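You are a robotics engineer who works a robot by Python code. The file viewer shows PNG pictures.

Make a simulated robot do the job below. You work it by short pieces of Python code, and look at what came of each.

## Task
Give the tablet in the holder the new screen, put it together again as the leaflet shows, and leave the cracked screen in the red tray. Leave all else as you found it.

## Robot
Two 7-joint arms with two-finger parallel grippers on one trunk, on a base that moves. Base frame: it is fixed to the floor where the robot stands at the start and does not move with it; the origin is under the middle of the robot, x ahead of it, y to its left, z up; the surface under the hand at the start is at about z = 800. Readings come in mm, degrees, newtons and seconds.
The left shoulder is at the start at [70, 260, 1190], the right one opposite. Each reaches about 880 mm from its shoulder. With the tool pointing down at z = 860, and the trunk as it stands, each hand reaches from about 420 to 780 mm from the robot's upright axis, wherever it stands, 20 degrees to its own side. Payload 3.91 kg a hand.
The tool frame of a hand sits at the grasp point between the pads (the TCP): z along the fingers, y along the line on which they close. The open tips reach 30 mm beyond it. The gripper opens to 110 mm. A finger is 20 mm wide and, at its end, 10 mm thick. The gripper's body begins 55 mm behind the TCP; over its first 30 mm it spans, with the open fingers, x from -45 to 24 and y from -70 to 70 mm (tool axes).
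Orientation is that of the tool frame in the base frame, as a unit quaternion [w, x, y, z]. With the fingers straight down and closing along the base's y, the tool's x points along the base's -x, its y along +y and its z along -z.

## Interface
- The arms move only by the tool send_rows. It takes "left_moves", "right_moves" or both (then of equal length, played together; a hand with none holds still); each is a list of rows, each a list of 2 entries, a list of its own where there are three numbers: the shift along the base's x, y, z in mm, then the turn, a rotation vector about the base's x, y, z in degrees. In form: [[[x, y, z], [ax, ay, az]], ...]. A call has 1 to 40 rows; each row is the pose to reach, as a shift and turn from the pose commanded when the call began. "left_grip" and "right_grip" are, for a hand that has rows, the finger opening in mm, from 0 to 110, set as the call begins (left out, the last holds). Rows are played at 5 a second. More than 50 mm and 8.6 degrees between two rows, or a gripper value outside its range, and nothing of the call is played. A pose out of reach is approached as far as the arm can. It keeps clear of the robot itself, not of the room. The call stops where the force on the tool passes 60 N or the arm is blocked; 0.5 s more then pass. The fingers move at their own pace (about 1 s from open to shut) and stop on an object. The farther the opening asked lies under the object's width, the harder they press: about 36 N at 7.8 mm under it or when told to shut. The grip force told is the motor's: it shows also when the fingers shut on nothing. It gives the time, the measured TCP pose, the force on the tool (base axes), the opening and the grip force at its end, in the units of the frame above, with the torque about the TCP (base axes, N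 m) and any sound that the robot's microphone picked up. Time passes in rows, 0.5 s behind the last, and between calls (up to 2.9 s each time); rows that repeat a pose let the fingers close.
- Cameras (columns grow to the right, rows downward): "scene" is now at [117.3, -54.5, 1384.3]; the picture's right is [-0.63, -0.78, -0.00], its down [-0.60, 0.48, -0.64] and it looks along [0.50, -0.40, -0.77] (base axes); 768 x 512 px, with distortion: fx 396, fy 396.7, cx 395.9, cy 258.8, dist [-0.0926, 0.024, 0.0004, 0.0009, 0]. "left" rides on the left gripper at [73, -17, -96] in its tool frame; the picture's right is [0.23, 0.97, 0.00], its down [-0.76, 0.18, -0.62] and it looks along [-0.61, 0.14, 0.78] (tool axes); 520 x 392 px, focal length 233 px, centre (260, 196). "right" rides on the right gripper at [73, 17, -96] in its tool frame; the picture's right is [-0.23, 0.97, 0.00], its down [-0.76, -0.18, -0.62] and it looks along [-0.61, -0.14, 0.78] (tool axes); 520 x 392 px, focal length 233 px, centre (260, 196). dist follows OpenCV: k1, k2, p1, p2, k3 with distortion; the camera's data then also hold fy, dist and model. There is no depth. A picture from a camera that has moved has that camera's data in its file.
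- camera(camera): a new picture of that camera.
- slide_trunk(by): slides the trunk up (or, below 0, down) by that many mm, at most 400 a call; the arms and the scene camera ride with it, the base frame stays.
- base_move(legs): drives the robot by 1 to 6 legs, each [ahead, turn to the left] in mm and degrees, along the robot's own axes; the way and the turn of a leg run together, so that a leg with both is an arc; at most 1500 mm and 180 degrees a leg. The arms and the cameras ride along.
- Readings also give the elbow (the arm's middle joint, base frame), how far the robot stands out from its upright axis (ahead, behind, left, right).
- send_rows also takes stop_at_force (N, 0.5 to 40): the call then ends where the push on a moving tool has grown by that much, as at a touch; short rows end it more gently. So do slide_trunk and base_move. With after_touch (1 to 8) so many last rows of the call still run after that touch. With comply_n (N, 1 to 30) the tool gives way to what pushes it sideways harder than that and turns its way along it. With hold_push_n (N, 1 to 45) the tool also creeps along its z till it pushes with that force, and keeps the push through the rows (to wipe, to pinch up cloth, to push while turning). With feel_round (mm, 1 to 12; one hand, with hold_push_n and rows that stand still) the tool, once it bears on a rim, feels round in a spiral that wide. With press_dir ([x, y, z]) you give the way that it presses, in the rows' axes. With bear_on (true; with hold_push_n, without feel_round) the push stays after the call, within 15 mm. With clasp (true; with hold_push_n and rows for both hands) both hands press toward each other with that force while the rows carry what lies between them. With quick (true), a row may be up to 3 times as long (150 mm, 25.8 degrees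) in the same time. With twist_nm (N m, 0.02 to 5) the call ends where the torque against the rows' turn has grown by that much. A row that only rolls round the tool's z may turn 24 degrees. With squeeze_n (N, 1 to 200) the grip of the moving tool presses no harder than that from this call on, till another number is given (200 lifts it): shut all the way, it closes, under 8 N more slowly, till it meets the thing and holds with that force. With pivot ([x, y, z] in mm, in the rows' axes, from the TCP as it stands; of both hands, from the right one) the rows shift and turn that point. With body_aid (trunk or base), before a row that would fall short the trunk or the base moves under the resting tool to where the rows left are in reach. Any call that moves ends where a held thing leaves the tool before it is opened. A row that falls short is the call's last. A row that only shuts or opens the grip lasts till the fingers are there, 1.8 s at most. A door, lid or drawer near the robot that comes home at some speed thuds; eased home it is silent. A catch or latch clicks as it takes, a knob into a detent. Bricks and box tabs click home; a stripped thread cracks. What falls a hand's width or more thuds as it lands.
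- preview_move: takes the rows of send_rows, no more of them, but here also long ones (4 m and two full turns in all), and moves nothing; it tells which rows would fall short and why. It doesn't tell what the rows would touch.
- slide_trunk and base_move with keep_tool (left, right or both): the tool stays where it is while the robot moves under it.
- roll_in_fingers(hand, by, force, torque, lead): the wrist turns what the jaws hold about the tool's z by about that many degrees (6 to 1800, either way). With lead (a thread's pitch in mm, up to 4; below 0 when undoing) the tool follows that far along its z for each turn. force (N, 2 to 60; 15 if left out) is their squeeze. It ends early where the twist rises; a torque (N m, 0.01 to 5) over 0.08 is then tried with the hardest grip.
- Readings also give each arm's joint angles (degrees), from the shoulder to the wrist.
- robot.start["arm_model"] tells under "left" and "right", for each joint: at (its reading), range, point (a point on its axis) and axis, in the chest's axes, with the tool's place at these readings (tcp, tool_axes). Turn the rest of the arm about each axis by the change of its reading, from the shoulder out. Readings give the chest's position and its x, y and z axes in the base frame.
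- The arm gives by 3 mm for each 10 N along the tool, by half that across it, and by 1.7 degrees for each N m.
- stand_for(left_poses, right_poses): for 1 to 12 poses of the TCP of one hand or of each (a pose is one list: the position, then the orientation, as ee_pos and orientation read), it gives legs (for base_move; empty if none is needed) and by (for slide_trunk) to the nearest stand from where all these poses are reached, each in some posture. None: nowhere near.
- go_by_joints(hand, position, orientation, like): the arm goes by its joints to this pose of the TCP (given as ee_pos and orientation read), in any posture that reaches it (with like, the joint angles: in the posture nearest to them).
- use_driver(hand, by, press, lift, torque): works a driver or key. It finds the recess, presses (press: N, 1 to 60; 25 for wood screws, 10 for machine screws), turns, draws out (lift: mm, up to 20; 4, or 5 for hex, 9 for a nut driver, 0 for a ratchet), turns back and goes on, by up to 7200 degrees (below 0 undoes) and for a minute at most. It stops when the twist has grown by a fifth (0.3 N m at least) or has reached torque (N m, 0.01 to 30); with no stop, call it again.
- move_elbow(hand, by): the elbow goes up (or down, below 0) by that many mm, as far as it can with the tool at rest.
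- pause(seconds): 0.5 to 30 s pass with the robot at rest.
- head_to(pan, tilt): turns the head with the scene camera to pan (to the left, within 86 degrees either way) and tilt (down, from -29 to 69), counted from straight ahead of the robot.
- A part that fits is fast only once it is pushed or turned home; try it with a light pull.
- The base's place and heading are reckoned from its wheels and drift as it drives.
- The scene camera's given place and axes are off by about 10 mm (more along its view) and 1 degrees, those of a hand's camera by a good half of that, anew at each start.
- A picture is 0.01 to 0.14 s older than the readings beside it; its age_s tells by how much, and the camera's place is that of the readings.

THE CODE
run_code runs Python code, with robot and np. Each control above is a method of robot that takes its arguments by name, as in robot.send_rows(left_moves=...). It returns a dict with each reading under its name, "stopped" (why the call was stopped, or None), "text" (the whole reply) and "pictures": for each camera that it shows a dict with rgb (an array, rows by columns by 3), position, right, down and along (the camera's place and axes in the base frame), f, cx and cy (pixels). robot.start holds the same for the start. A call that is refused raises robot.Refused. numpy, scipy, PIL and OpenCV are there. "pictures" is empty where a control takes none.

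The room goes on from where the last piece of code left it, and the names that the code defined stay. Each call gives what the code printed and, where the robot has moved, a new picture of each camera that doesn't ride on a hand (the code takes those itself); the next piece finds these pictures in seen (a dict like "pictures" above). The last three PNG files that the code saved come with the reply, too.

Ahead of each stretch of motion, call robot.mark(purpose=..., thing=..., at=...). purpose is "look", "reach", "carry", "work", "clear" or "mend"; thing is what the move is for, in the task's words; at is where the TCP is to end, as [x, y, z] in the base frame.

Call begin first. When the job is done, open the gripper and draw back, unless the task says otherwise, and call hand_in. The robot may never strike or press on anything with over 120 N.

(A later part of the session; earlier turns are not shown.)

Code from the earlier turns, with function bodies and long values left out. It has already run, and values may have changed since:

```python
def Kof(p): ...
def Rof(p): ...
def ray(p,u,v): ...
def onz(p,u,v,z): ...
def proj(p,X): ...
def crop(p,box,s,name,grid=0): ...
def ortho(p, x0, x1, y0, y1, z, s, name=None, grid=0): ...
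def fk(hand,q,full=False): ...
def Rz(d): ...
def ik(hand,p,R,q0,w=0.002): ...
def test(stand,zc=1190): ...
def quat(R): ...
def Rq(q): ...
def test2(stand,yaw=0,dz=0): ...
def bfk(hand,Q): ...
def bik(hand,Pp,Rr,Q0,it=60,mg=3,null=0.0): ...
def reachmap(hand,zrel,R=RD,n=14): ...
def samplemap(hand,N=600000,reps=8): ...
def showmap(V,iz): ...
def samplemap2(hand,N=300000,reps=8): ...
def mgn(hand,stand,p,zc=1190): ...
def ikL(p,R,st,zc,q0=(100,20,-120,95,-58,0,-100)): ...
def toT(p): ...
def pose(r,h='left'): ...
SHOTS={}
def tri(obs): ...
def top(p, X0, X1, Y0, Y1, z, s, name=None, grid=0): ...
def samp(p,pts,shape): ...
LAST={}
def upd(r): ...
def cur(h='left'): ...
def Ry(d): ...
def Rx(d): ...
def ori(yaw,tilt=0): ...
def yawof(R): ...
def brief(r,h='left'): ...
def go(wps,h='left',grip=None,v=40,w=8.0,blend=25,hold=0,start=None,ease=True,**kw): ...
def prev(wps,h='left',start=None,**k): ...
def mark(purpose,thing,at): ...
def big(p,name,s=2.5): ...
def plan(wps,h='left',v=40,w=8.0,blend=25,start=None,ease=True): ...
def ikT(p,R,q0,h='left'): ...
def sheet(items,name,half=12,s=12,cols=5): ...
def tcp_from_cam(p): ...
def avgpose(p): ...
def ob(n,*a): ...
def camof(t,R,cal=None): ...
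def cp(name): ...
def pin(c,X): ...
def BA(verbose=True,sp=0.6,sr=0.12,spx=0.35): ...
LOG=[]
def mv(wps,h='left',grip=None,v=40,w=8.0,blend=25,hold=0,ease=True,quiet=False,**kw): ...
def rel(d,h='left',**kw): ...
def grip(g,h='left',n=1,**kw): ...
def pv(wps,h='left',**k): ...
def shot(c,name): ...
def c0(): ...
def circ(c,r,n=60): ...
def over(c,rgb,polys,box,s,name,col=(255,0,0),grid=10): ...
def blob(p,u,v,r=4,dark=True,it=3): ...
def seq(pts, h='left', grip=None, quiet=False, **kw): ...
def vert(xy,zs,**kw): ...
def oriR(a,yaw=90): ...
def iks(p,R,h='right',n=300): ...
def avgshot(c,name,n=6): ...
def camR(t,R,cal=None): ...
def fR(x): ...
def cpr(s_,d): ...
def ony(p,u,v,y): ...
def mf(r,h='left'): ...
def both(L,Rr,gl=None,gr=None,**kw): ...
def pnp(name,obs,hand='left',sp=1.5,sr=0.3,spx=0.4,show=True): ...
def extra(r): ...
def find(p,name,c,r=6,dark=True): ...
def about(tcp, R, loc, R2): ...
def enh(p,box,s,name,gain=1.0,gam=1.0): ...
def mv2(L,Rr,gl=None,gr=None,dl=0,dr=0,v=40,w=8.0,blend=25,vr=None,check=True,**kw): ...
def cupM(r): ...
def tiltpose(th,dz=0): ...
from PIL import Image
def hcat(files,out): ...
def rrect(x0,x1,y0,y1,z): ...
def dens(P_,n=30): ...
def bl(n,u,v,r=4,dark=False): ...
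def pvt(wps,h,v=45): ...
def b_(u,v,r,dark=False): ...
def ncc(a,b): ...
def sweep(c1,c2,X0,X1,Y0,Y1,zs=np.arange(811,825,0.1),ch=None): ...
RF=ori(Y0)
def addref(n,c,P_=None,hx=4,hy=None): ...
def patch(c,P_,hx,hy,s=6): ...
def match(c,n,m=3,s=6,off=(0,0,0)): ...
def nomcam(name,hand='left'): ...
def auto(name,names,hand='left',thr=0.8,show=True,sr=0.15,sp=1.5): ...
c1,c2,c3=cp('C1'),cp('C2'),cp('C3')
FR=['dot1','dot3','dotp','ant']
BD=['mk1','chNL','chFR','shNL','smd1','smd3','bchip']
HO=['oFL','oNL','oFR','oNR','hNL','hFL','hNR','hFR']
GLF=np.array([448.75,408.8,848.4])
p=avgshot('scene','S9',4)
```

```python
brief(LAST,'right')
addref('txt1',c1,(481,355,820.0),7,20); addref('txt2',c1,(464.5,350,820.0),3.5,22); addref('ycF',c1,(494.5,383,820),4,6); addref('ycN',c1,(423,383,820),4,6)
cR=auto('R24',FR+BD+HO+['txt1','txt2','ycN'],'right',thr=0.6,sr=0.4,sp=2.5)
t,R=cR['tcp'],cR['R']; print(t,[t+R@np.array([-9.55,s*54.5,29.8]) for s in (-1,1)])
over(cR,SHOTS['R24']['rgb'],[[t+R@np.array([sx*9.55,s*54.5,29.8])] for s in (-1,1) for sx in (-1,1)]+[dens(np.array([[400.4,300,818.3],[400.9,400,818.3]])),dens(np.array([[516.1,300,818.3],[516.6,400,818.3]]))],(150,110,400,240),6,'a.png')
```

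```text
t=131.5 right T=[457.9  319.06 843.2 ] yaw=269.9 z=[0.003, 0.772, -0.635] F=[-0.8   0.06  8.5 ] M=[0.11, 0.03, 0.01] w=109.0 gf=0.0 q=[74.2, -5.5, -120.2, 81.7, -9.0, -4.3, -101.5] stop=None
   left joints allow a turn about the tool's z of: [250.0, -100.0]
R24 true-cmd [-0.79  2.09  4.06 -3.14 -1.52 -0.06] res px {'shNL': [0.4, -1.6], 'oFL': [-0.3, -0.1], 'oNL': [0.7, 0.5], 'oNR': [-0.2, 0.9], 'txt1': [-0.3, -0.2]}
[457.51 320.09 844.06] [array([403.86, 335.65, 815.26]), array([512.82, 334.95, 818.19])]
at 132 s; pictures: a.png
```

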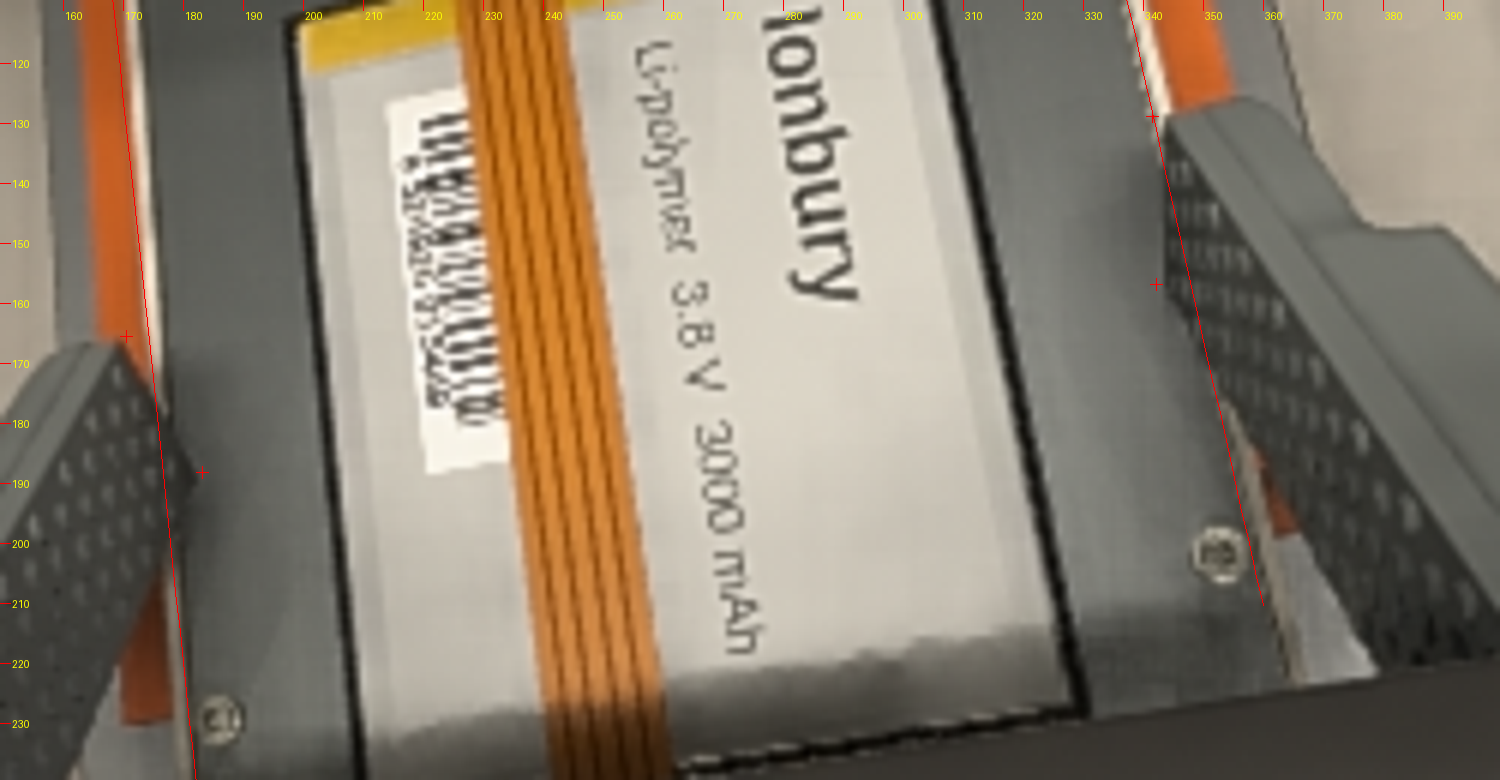

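```python
PV=np.array([448.0,281,820.5])
def flexpose(d,dz=0):
    Q=Rx(np.degrees(d/127.)); return (PV+Q@(GLF-PV)+[0,0,dz],Q@RF)
mark('work','long flex',flexpose(3)[0])
r=seq([flexpose(d) for d in (0.8,1.6,2.4,3.0)]); brief(r,'right')
p=avgshot('left','C10',4); c=auto('C10',FR+BD+HO); crop(p,(200,100,340,230),6,'a.png',10)
```

```text
t=132.4 left T=[447.11 406.98 849.7 ] yaw=269.5 z=[-0.001, 0.012, -1.0] F=[ 0.47  0.82 -0.1 ] M=[0.01, 0.01, -0.02] w=12.3 gf=26.1 q=[83.5, 44.3, -112.1, 117.8, -68.9, -16.3, 73.4] stop=None
   left joints allow a turn about the tool's z of: [250.0, -100.0]
   heard: pop
   meas-cmd [-1.64 -1.13 -1.71] [-0.66  0.05 -0.17]
t=132.4 right T=[457.9  319.06 843.2 ] yaw=269.9 z=[0.003, 0.772, -0.635] F=[-1.04 -0.1   9.2 ] M=[0.19, 0.05, 0.02] w=109.0 gf=0.0 q=[74.2, -5.5, -120.2, 81.6, -9.0, -4.3, -101.5] stop=None
   left joints allow a turn about the tool's z of: [250.0, -100.0]
   heard: pop
C10 camTCP-cmd [ 0.62 -1.07 -2.52] [-0.65  0.08 -0.17]
C10 true-cmd [-0.56 -0.79 -2.57 -0.18  0.15 -0.04] res px {'dot1': [-0.2, -0.1], 'dot3': [0.1, 0.4], 'dotp': [0.1, -0.1], 'ant': [-0.0, -0.4], 'mk1': [-0.1, -0.5], 'chNL': [-0.1, -0.2], 'chFR': [0.2, -0.1], 'shNL': [0.1, -0.1], 'smd1': [0.3, -0.0], 'smd3': [0.1, -0.2], 'bchip': [0.2, 0.3], 'oFL': [0.0, 0.2], 'oNL': [-0.2, 0.4], 'hFL': [-0.6, 0.4]}
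at 132 s; pictures: scene, a.png
```

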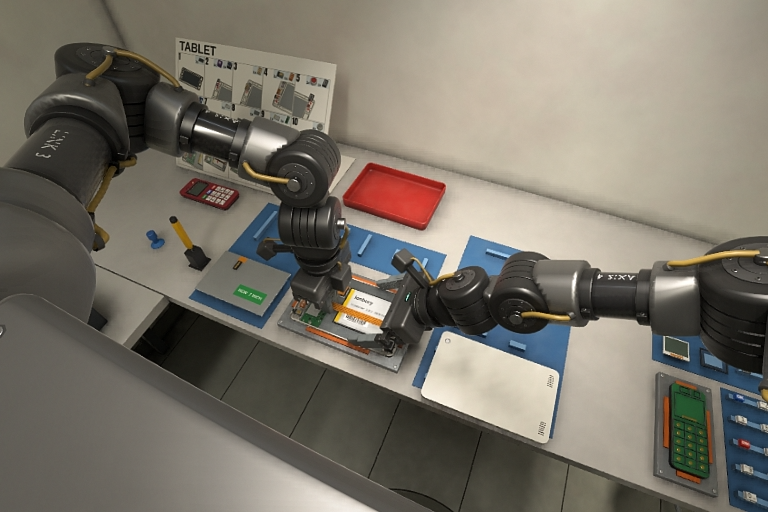

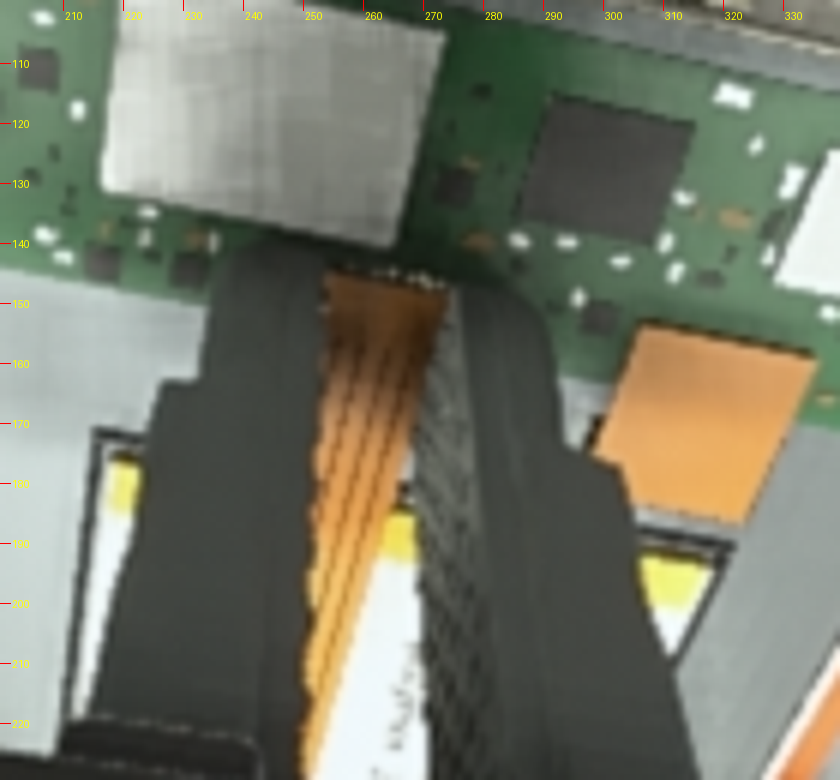

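```python
crop(SHOTS['C4'],(80,0,300,230),5,'a.png',10); crop(SHOTS['C4'],(300,0,520,260),5,'b.png',10)
c4=pnp('C4',{'smFR':(424.2,210.1),'smNR':(166.8,210.3),'smNL':(98.6,14.5)})
for nm,u,v in (('r1',360,79),('r1',481.2,78.8),('r1',475.7,90.5),('r1',357,91.3),('r2',333.5,183.3),('r2',423,182.7),('r2',420.3,190.5),('r2',332.3,190.7),('r3',357,240.6),('r3',405.3,240.2),('r3',403.5,245),('r3',356.7,245.2)): print(nm,onz(c4,u,v,810.8))
```

```text
C4 true-cmd [ 0.11 -0.18 -0.26  0.16  0.24 -0.16] res px {'smFR': [-0.3, 0.1], 'smNR': [0.6, 0.2], 'smNL': [-0.1, -0.2]}
r1 [539.   641.24 810.8 ]
r1 [622.68 640.46 810.8 ]
r1 [623.25 632.81 810.8 ]
r1 [538.95 633.15 810.8 ]
r2 [537.44 551.54 810.8 ]
r2 [620.61 551.61 810.8 ]
r2 [621.98 542.38 810.8 ]
r2 [537.94 542.73 810.8 ]
r3 [580.   469.06 810.8 ]
r3 [635.35 469.53 810.8 ]
r3 [636.52 460.88 810.8 ]
r3 [581.73 460.73 810.8 ]
at 132 s; pictures: a.png, b.png
```

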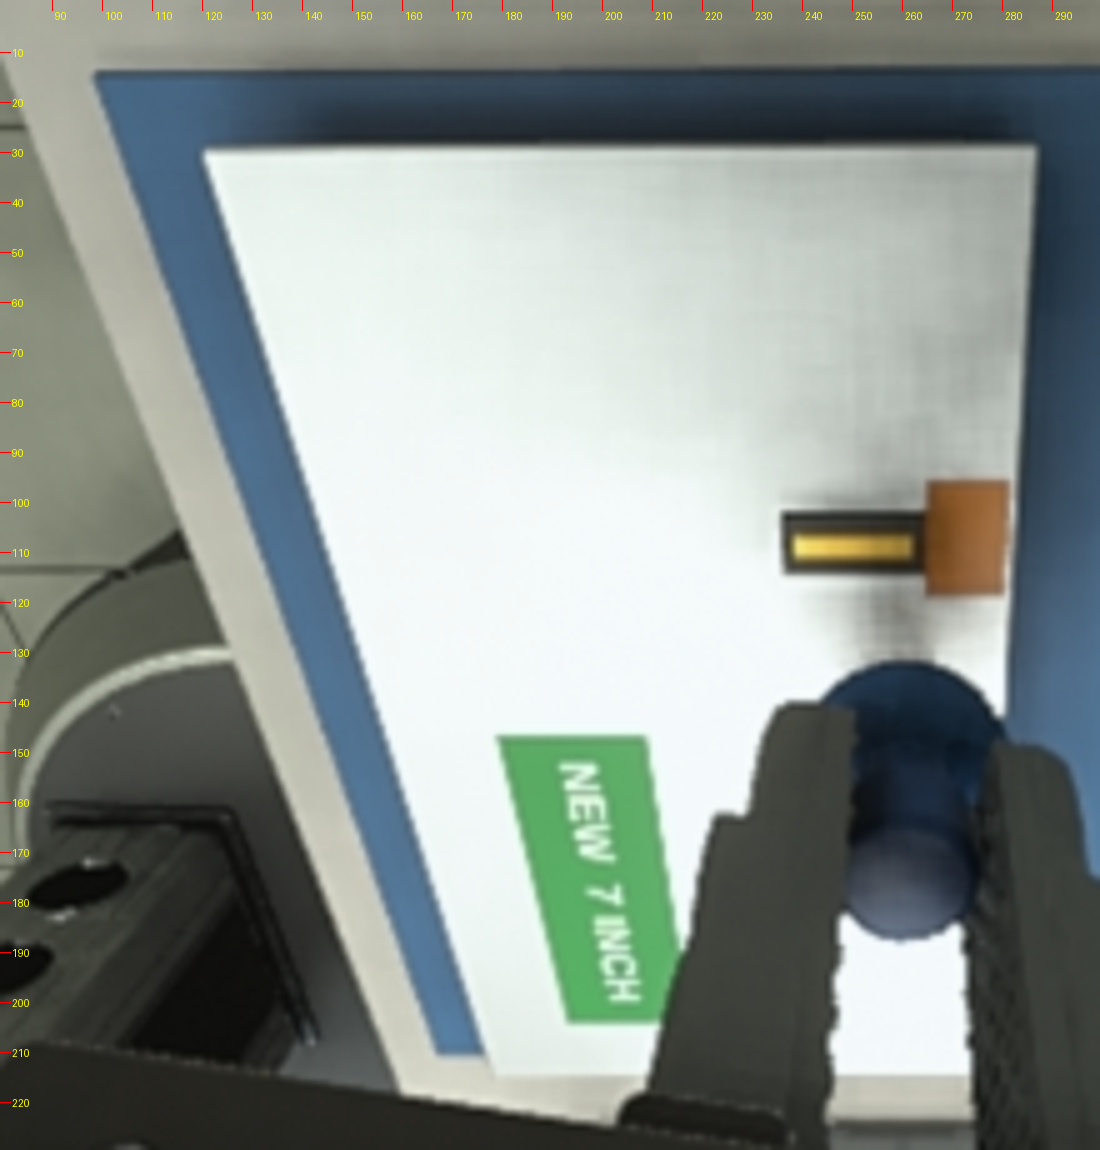

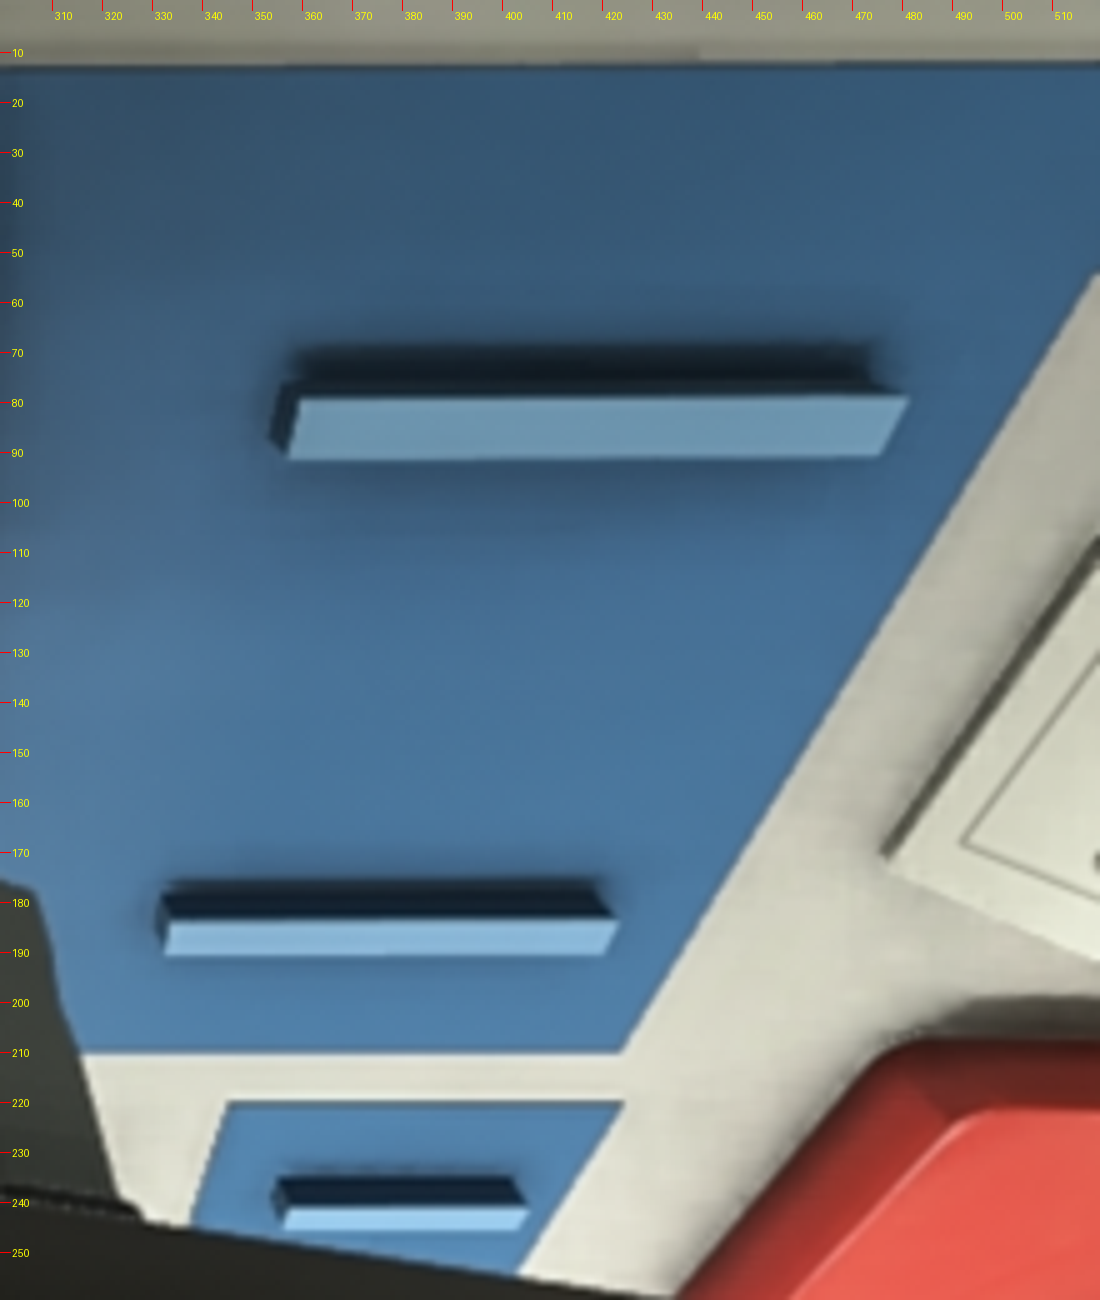

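```python
LFP=np.array([562,655.5,839.0])
mark('carry','long flex',LFP)
r=seq([flexpose(3,2),flexpose(2,6),((448.75,412,862),RF),((448.75,425,868),RF),((450,445,870),RF)]); brief(r,'right')
p=avgshot('right','R25',4); enh(p,(130,0,400,260),4,'a.png',1.2,0.8)
p=avgshot('left','C11',4); crop(p,(160,60,400,250),5,'b.png',10)
```

```text
t=133.9 left T=[448.6  442.99 869.3 ] yaw=269.6 z=[-0.003, -0.008, -1.0] F=[-0.45 -0.22  0.4 ] M=[0.01, -0.01, 0.03] w=12.3 gf=26.8 q=[86.2, 51.2, -112.5, 118.6, -68.1, -13.7, 67.2] stop=None
   left joints allow a turn about the tool's z of: [240.0, -100.0]
   meas-cmd [-1.4  -2.01 -0.7 ] [-0.44  0.16 -0.04]
t=133.9 right T=[457.9  319.06 843.2 ] yaw=269.9 z=[0.003, 0.772, -0.635] F=[-1.39  1.2   7.7 ] M=[0.18, 0.0, 0.03] w=109.0 gf=0.0 q=[73.8, -5.6, -120.4, 81.2, -8.8, -4.1, -101.8] stop=None
   left joints allow a turn about the tool's z of: [240.0, -100.0]
C11 camTCP-cmd [-0.92 -1.85 -2.56] [-0.46  0.16 -0.01]
at 134 s; pictures: scene, a.png, b.png
```

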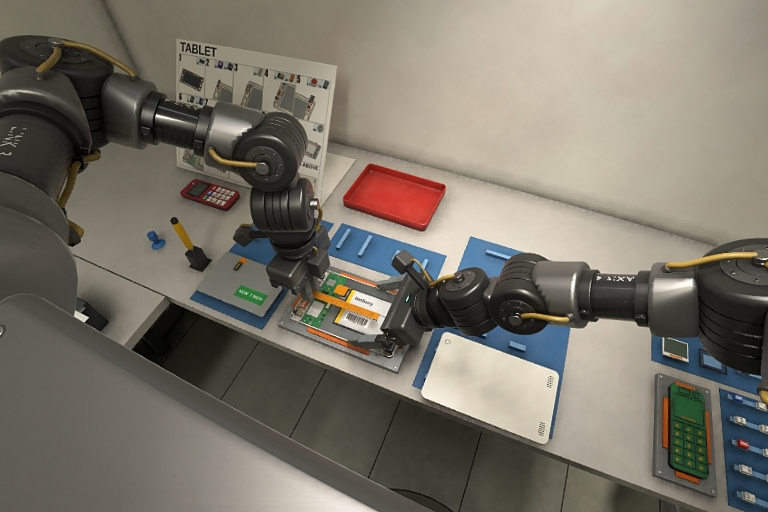

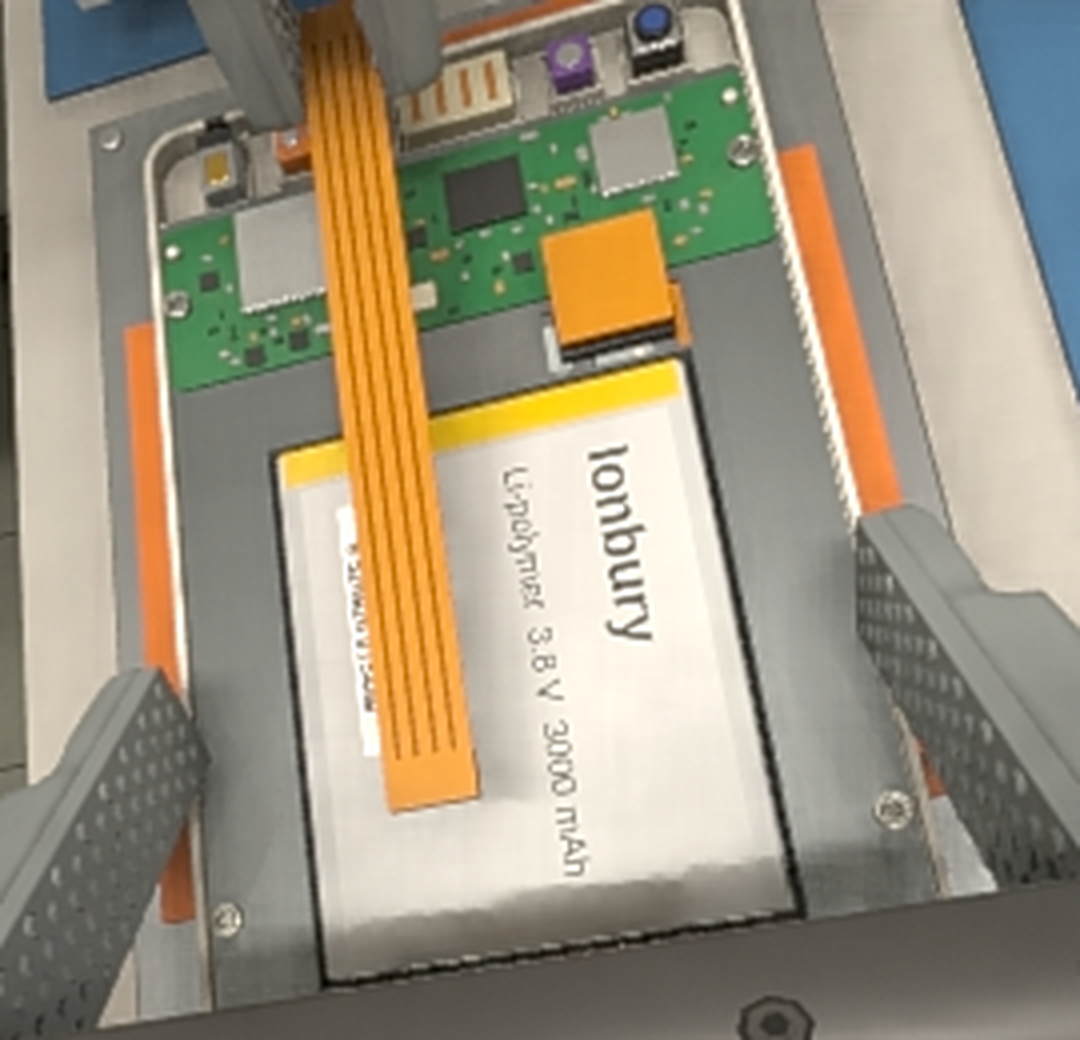

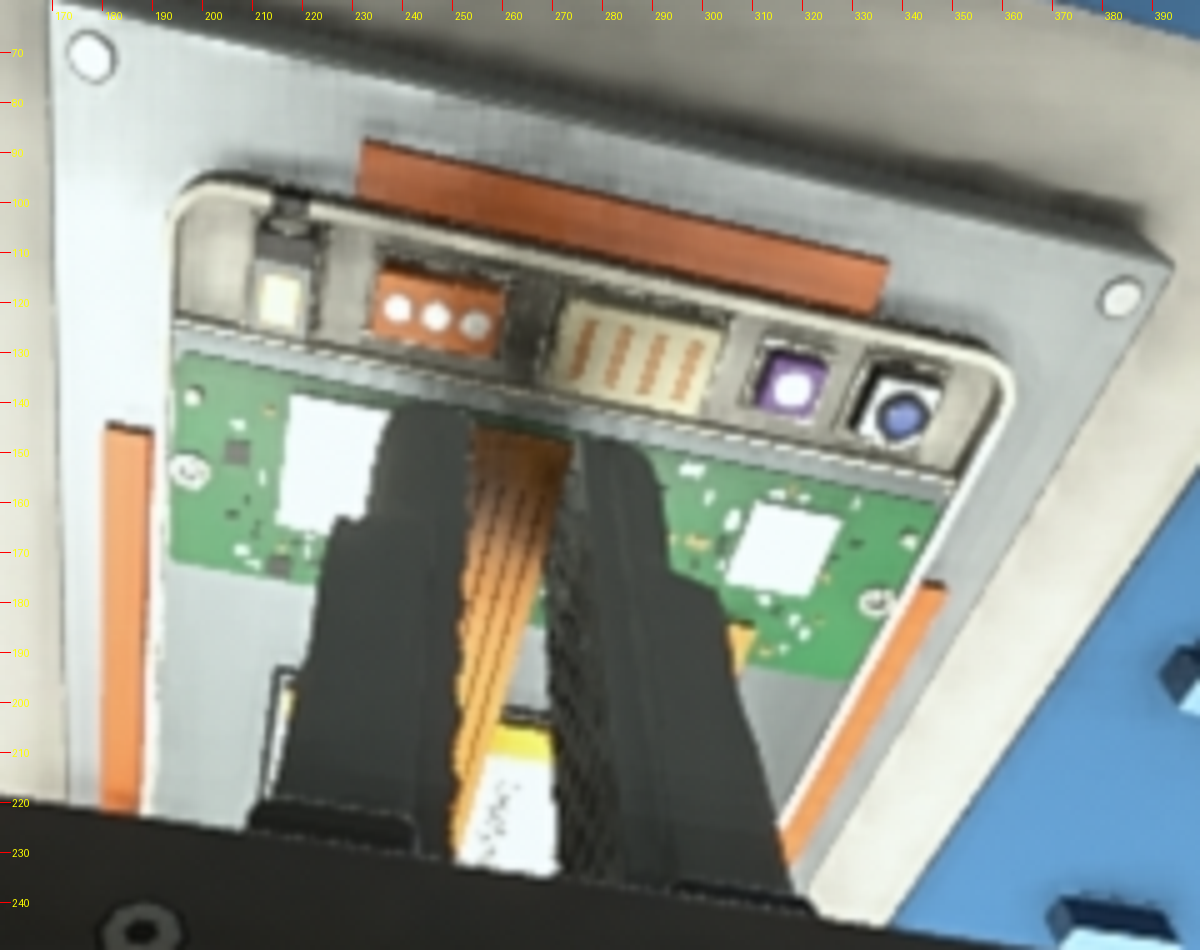

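```python
r=mv([((470,520,874),RF),((555,648,866),RF),((562,655.5,852),RF),((562,655.5,841.5),RF)],v=36,blend=12)
p=avgshot('left','C12',4); crop(p,(160,60,400,250),5,'b.png',10)
p=avgshot('scene','S10',4); enh(p,(220,170,360,290),8,'a.png',1.0,0.8)
```

```text
t=136.6 left T=[562.09 654.24 841.2 ] yaw=269.7 z=[-0.001, -0.006, -1.0] F=[-0.22 -1.08  0.5 ] M=[-0.02, -0.02, -0.03] w=12.3 gf=25.9 q=[82.2, 55.1, -112.8, 67.8, -61.1, 6.8, 17.2] stop=None
   left joints allow a turn about the tool's z of: [200.0, -160.0]
   meas-cmd [ 0.09 -1.26 -0.3 ] [-0.34  0.03  0.07]
C12 camTCP-cmd [ 1.81 -1.74 -2.81] [-0.42  0.19 -0.09]
at 137 s; pictures: scene, b.png, a.png
```

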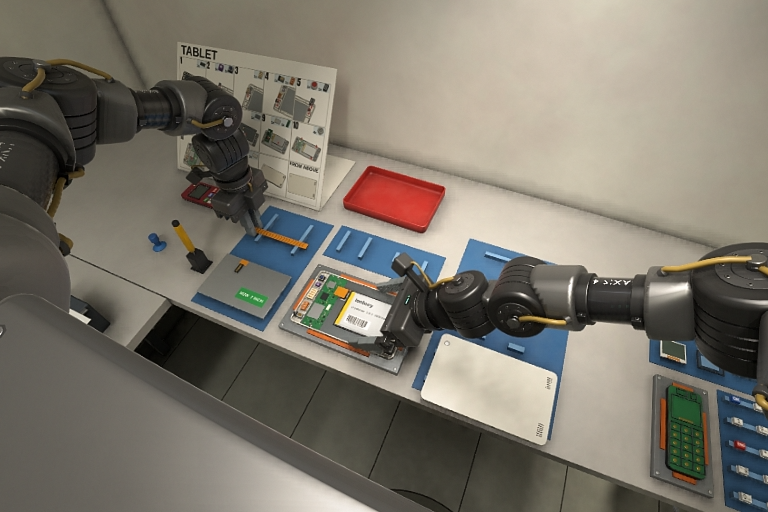

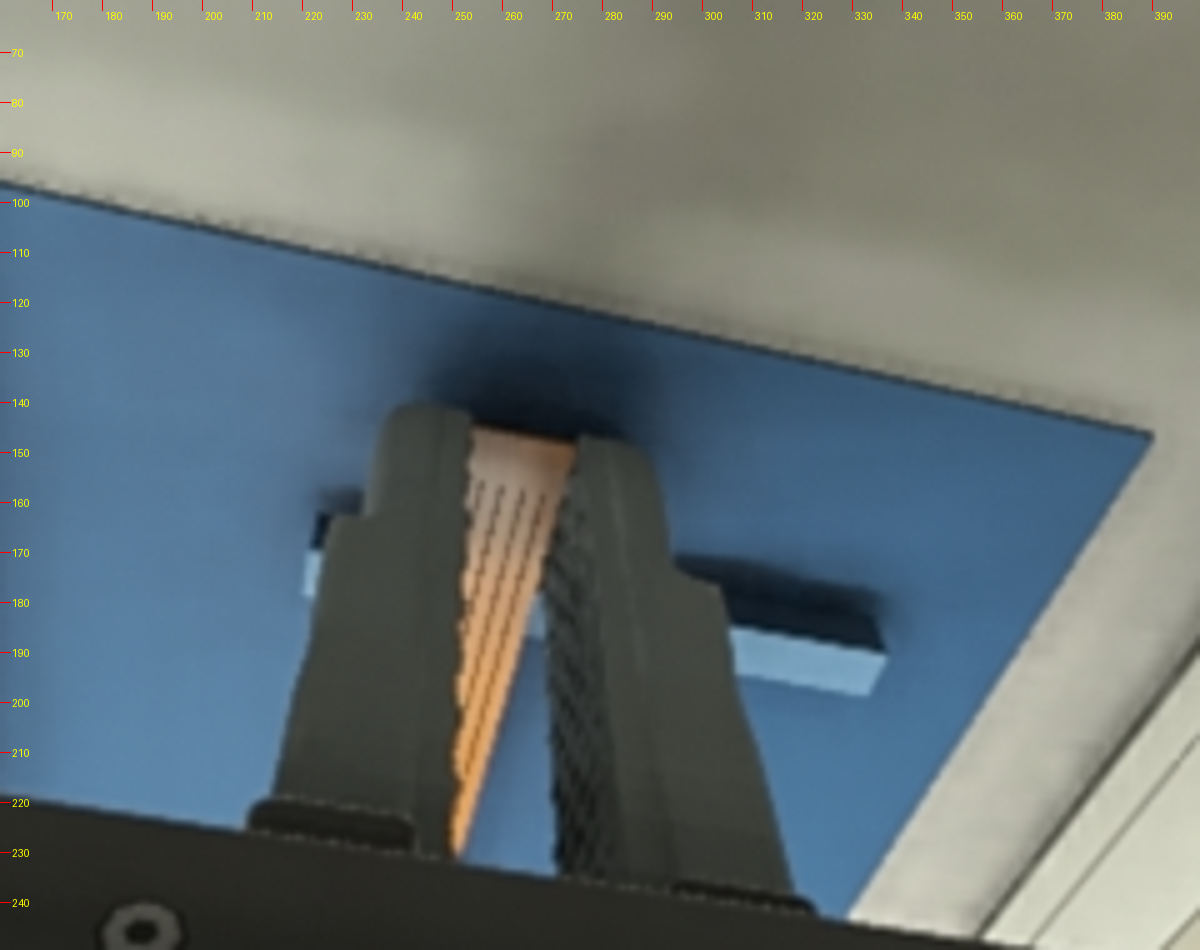

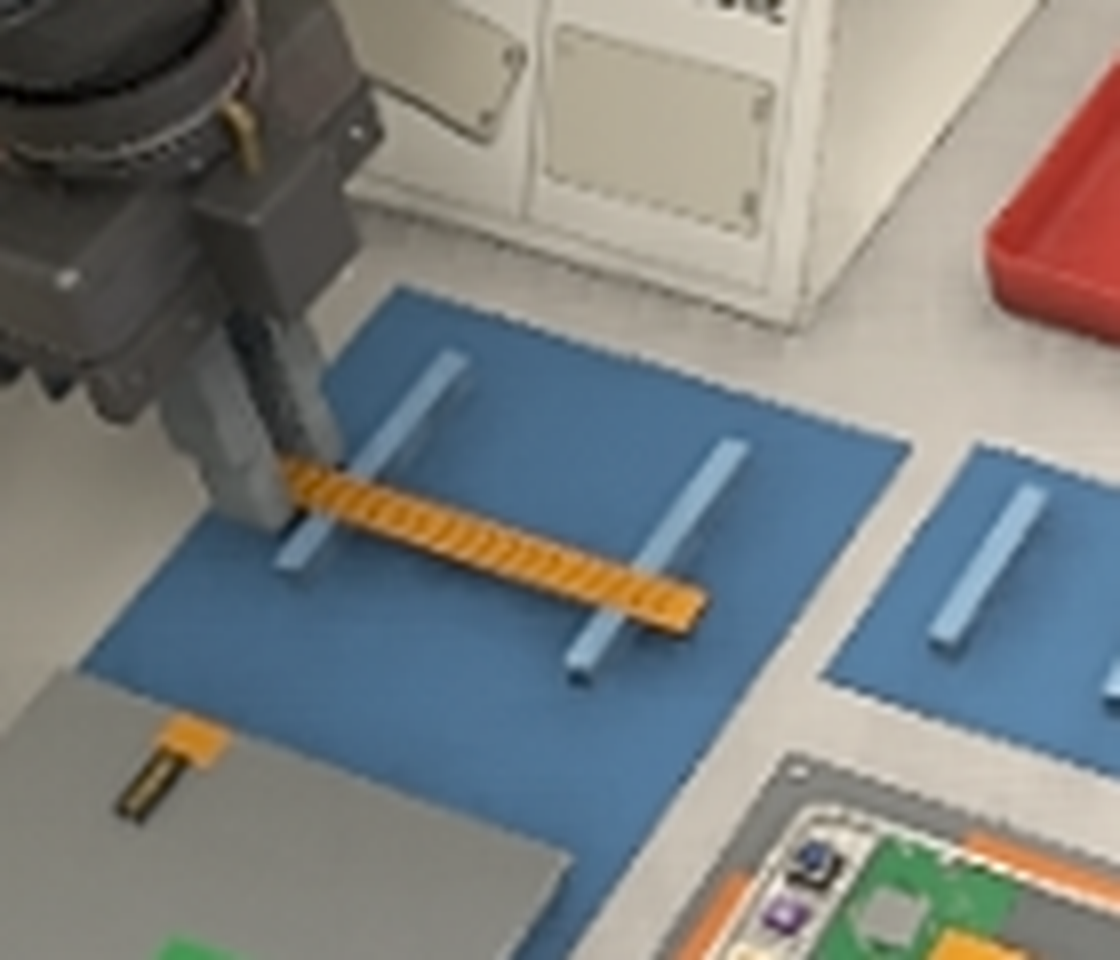

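```python
r=seq([(562,655.5,839.2)],quiet=True)
mark('clear','long flex',(562,655,860))
r=grip(30)
p=avgshot('left','C13',4)
GSF=np.array([486.0,407.0,848.8])
mark('reach','short flex',GSF)
r=mv([((562,655.5,856),RF),((548,625,876),RF),((488,420,874),RF),((486,407,858),RF)],v=40,blend=12)
p=avgshot('left','C14',8); c=auto('C14',FR+BD+HO); crop(p,(120,40,380,230),5.5,'a.png',10)
top(c,430,515,385,445,819,12,'b.png',5)
```

```text
t=137.9 left T=[562.03 654.97 837.8 ] yaw=269.7 z=[-0.001, -0.006, -1.0] F=[ 1.2   0.37 -1.1 ] M=[-0.0, 0.03, -0.04] w=30.2 gf=0.2 q=[81.8, 55.1, -112.8, 67.7, -60.8, 6.7, 17.2] stop=None
   left joints allow a turn about the tool's z of: [200.0, -170.0]
C13 camTCP-cmd [ 1.22 -2.07 -2.74] [-0.31  0.12 -0.17]
t=140.0 left T=[486.73 406.71 856.6 ] yaw=269.7 z=[-0.001, -0.006, -1.0] F=[ 0.39 -0.08 -0.3 ] M=[0.0, 0.0, -0.01] w=30.2 gf=0.0 q=[80.9, 43.4, -107.2, 108.7, -69.5, -13.4, 65.8] stop=None
   left joints allow a turn about the tool's z of: [240.0, -100.0]
   meas-cmd [ 0.73 -0.29 -1.4 ] [-0.34  0.03  0.07]
C14 camTCP-cmd [ 1.39 -0.16 -3.56] [-0.23  0.16  0.05]
C14 true-cmd [ 0.89 -1.1  -2.18 -0.    0.13  0.04] res px {'dot1': [-0.2, -0.1], 'dot3': [-0.0, -0.1], 'dotp': [0.0, 0.3], 'ant': [0.0, 0.1], 'mk1': [0.0, -0.1], 'chNL': [-0.0, 0.0], 'chFR': [0.1, -0.2], 'shNL': [0.1, -0.2], 'smd1': [0.2, -0.1], 'smd3': [-0.0, -0.1], 'oFL': [-0.1, -0.5], 'oNL': [-0.2, 0.5], 'hFL': [0.0, 0.4]}
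at 140 s; pictures: scene, a.png, b.png
```

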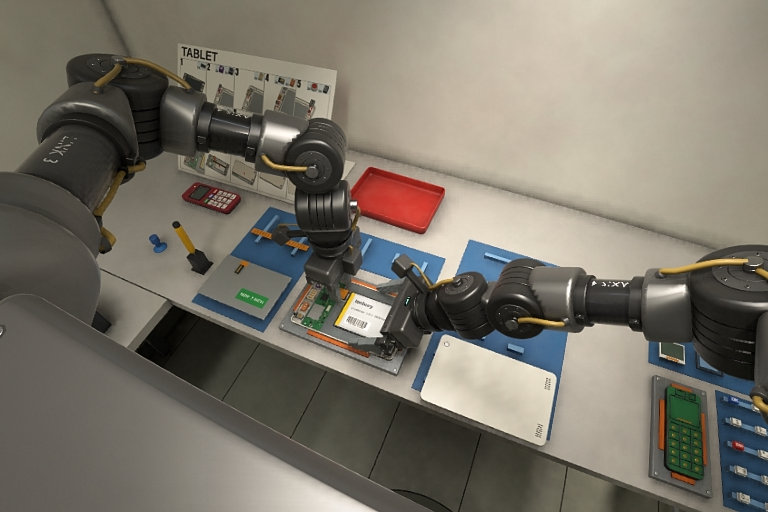

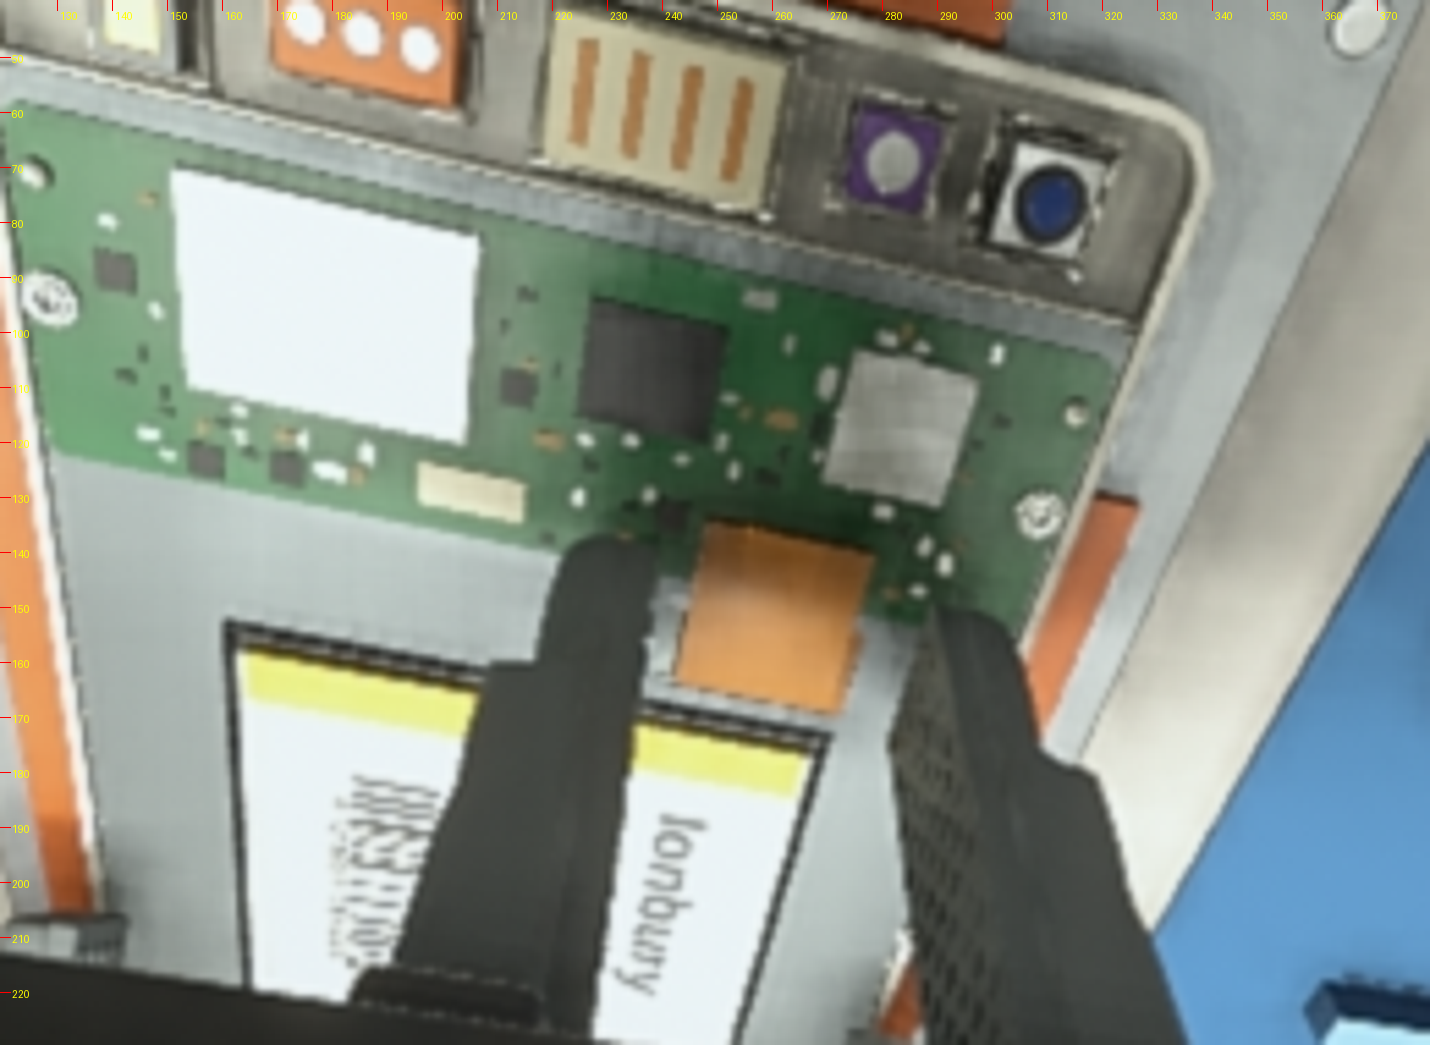

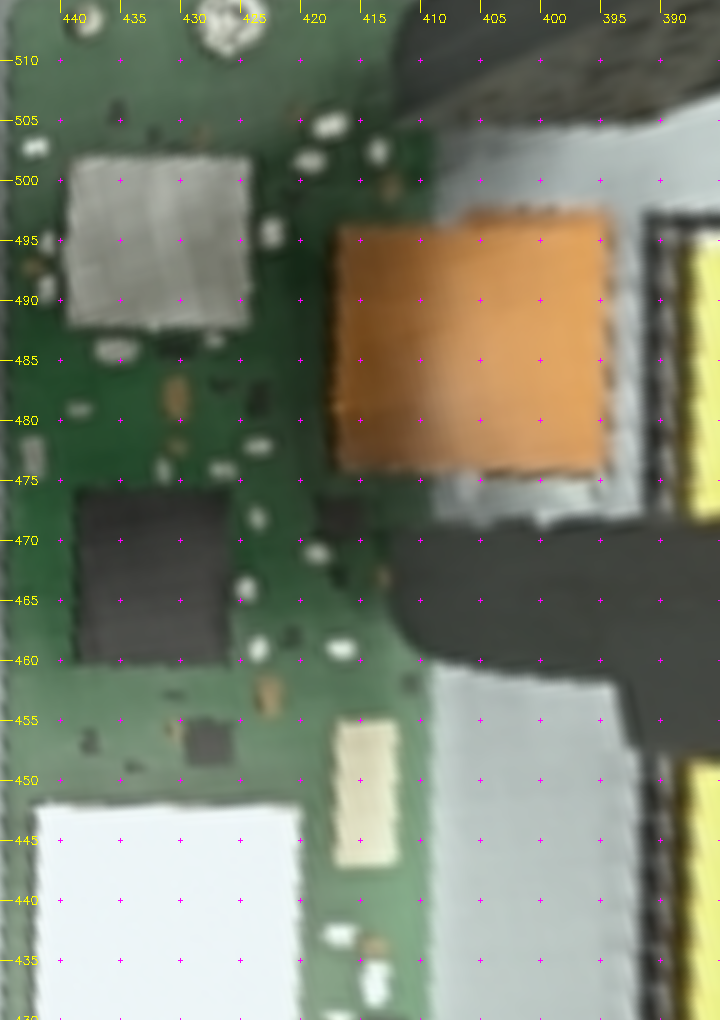

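```python
GSF=np.array([485.5,407.1,849.3])
r=seq([(485.7,407.1,853),(485.5,407.1,850.3),GSF])
p=avgshot('left','C15',4); c=auto('C15',FR+BD+HO); print(c['tcp'])
```

```text
t=140.9 left T=[485.51 406.75 848.4 ] yaw=269.7 z=[-0.001, -0.006, -1.0] F=[ 0.47 -0.2   0.7 ] M=[0.01, -0.0, 0.05] w=30.2 gf=0.1 q=[79.9, 43.3, -107.3, 107.9, -68.6, -14.1, 65.1] stop=None
   left joints allow a turn about the tool's z of: [240.0, -110.0]
   meas-cmd [ 0.01 -0.35 -0.9 ] [-0.34  0.03  0.07]
C15 camTCP-cmd [ 0.74 -1.54 -2.4 ] [-0.25  0.05  0.08]
C15 true-cmd [ 0.81 -0.89 -0.64 -0.05  0.05 -0.07] res px {'dot1': [-0.3, -0.2], 'dot3': [0.1, -0.1], 'dotp': [0.0, 0.1], 'ant': [-0.0, -0.2], 'mk1': [0.2, -0.1], 'chNL': [0.1, 0.2], 'chFR': [-0.2, 0.1], 'shNL': [0.1, -0.2], 'smd3': [0.3, -0.2], 'oFL': [-0.1, -0.1], 'oNL': [-0.1, 0.6], 'hFL': [-0.1, 0.2]}
[486.31 406.21 848.66]
at 141 s; pictures: scene
```

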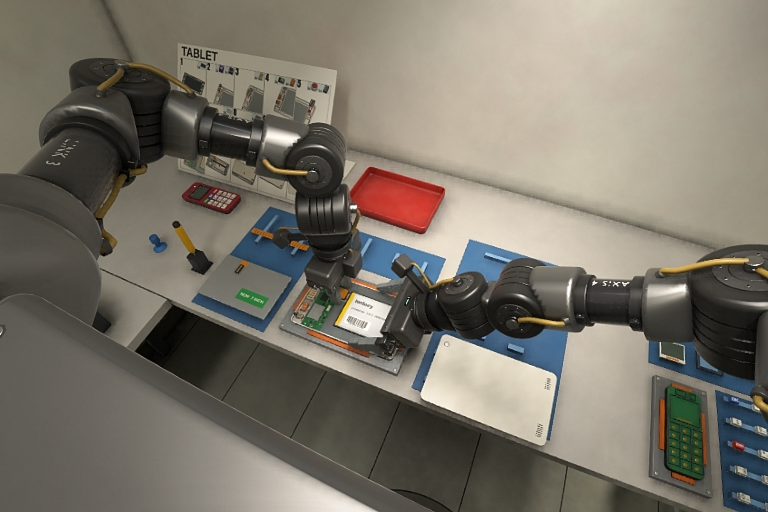

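```python
GSF=np.array([485.3,407.1,848.6])
mark('work','short flex',GSF+[0,0,4])
r=seq([GSF]*5,grip=0,squeeze_n=25)
p=avgshot('left','C16',6); c=auto('C16',FR+BD+HO); print(c['tcp']); crop(p,(200,100,340,230),6,'t1.png',10)
r=seq([GSF+[0,0,d] for d in (1,2,3,4.5)]); brief(r,'right')
p=avgshot('left','C17',6); c=auto('C17',FR+BD+HO); print(c['tcp']); crop(p,(200,100,340,230),6,'t2.png',10); hcat(['t1.png','t2.png'],'a.png')
p=avgshot('right','R26',4); enh(p,(200,10,340,130),7,'b.png',1.2,0.8)
```

```text
t=142.5 left T=[484.53 405.93 847.9 ] yaw=269.5 z=[0.002, -0.004, -1.0] F=[ 0.63 -0.43  0.  ] M=[0.03, -0.01, 0.02] w=20.4 gf=20.8 q=[79.8, 43.3, -107.3, 108.1, -68.6, -14.4, 65.3] stop=None
   left joints allow a turn about the tool's z of: [240.0, -110.0]
   meas-cmd [-0.77 -1.17 -0.7 ] [-0.24 -0.09 -0.17]
C16 camTCP-cmd [ 1.4  -2.34 -2.73] [-0.25 -0.15 -0.02]
C16 true-cmd [ 0.29 -1.22 -1.27 -0.04 -0.   -0.02] res px {'dot1': [-0.3, -0.1], 'dot3': [-0.1, -0.1], 'dotp': [-0.0, 0.2], 'ant': [-0.1, -0.2], 'mk1': [0.1, -0.1], 'chNL': [0.2, 0.1], 'chFR': [-0.0, -0.2], 'shNL': [0.1, -0.1], 'smd1': [0.1, -0.2], 'smd3': [0.2, -0.2], 'oFL': [0.0, 0.2], 'oNL': [0.0, 0.5], 'hFL': [-0.1, 0.4]}
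[485.59 405.88 847.33]
t=144.0 left T=[485.43 406.87 853.5 ] yaw=269.5 z=[0.002, -0.004, -1.0] F=[-0.78  0.16 -0.5 ] M=[-0.04, 0.02, 0.02] w=19.6 gf=22.2 q=[80.2, 43.4, -107.1, 108.7, -69.1, -14.2, 65.7] stop=None
   left joints allow a turn about the tool's z of: [240.0, -110.0]
   meas-cmd [ 0.13 -0.23  0.4 ] [-0.24 -0.09 -0.17]
t=144.0 right T=[457.9  319.06 843.2 ] yaw=269.9 z=[0.003, 0.772, -0.635] F=[-1.06 -1.73  8.6 ] M=[0.11, 0.08, 0.04] w=109.0 gf=0.1 q=[72.7, -5.9, -120.9, 79.8, -8.2, -3.6, -102.5] stop=None
   left joints allow a turn about the tool's z of: [240.0, -110.0]
C17 camTCP-cmd [ 0.49 -1.58 -2.82] [-0.33 -0.2  -0.07]
C17 true-cmd [ 0.45 -1.27 -1.56 -0.02 -0.   -0.04] res px {'dot1': [-0.3, -0.1], 'dot3': [-0.0, -0.1], 'dotp': [-0.1, 0.3], 'ant': [-0.1, -0.3], 'mk1': [0.1, -0.2], 'chNL': [0.1, 0.1], 'chFR': [-0.2, -0.3], 'shNL': [0.2, -0.2], 'smd1': [0.2, -0.2], 'smd3': [0.2, -0.0], 'oFL': [0.1, 0.1], 'oNL': [-0.1, 0.6], 'hFL': [0.0, 0.4]}
[485.75 405.83 851.54]
at 144 s; pictures: scene, a.png, b.png
```

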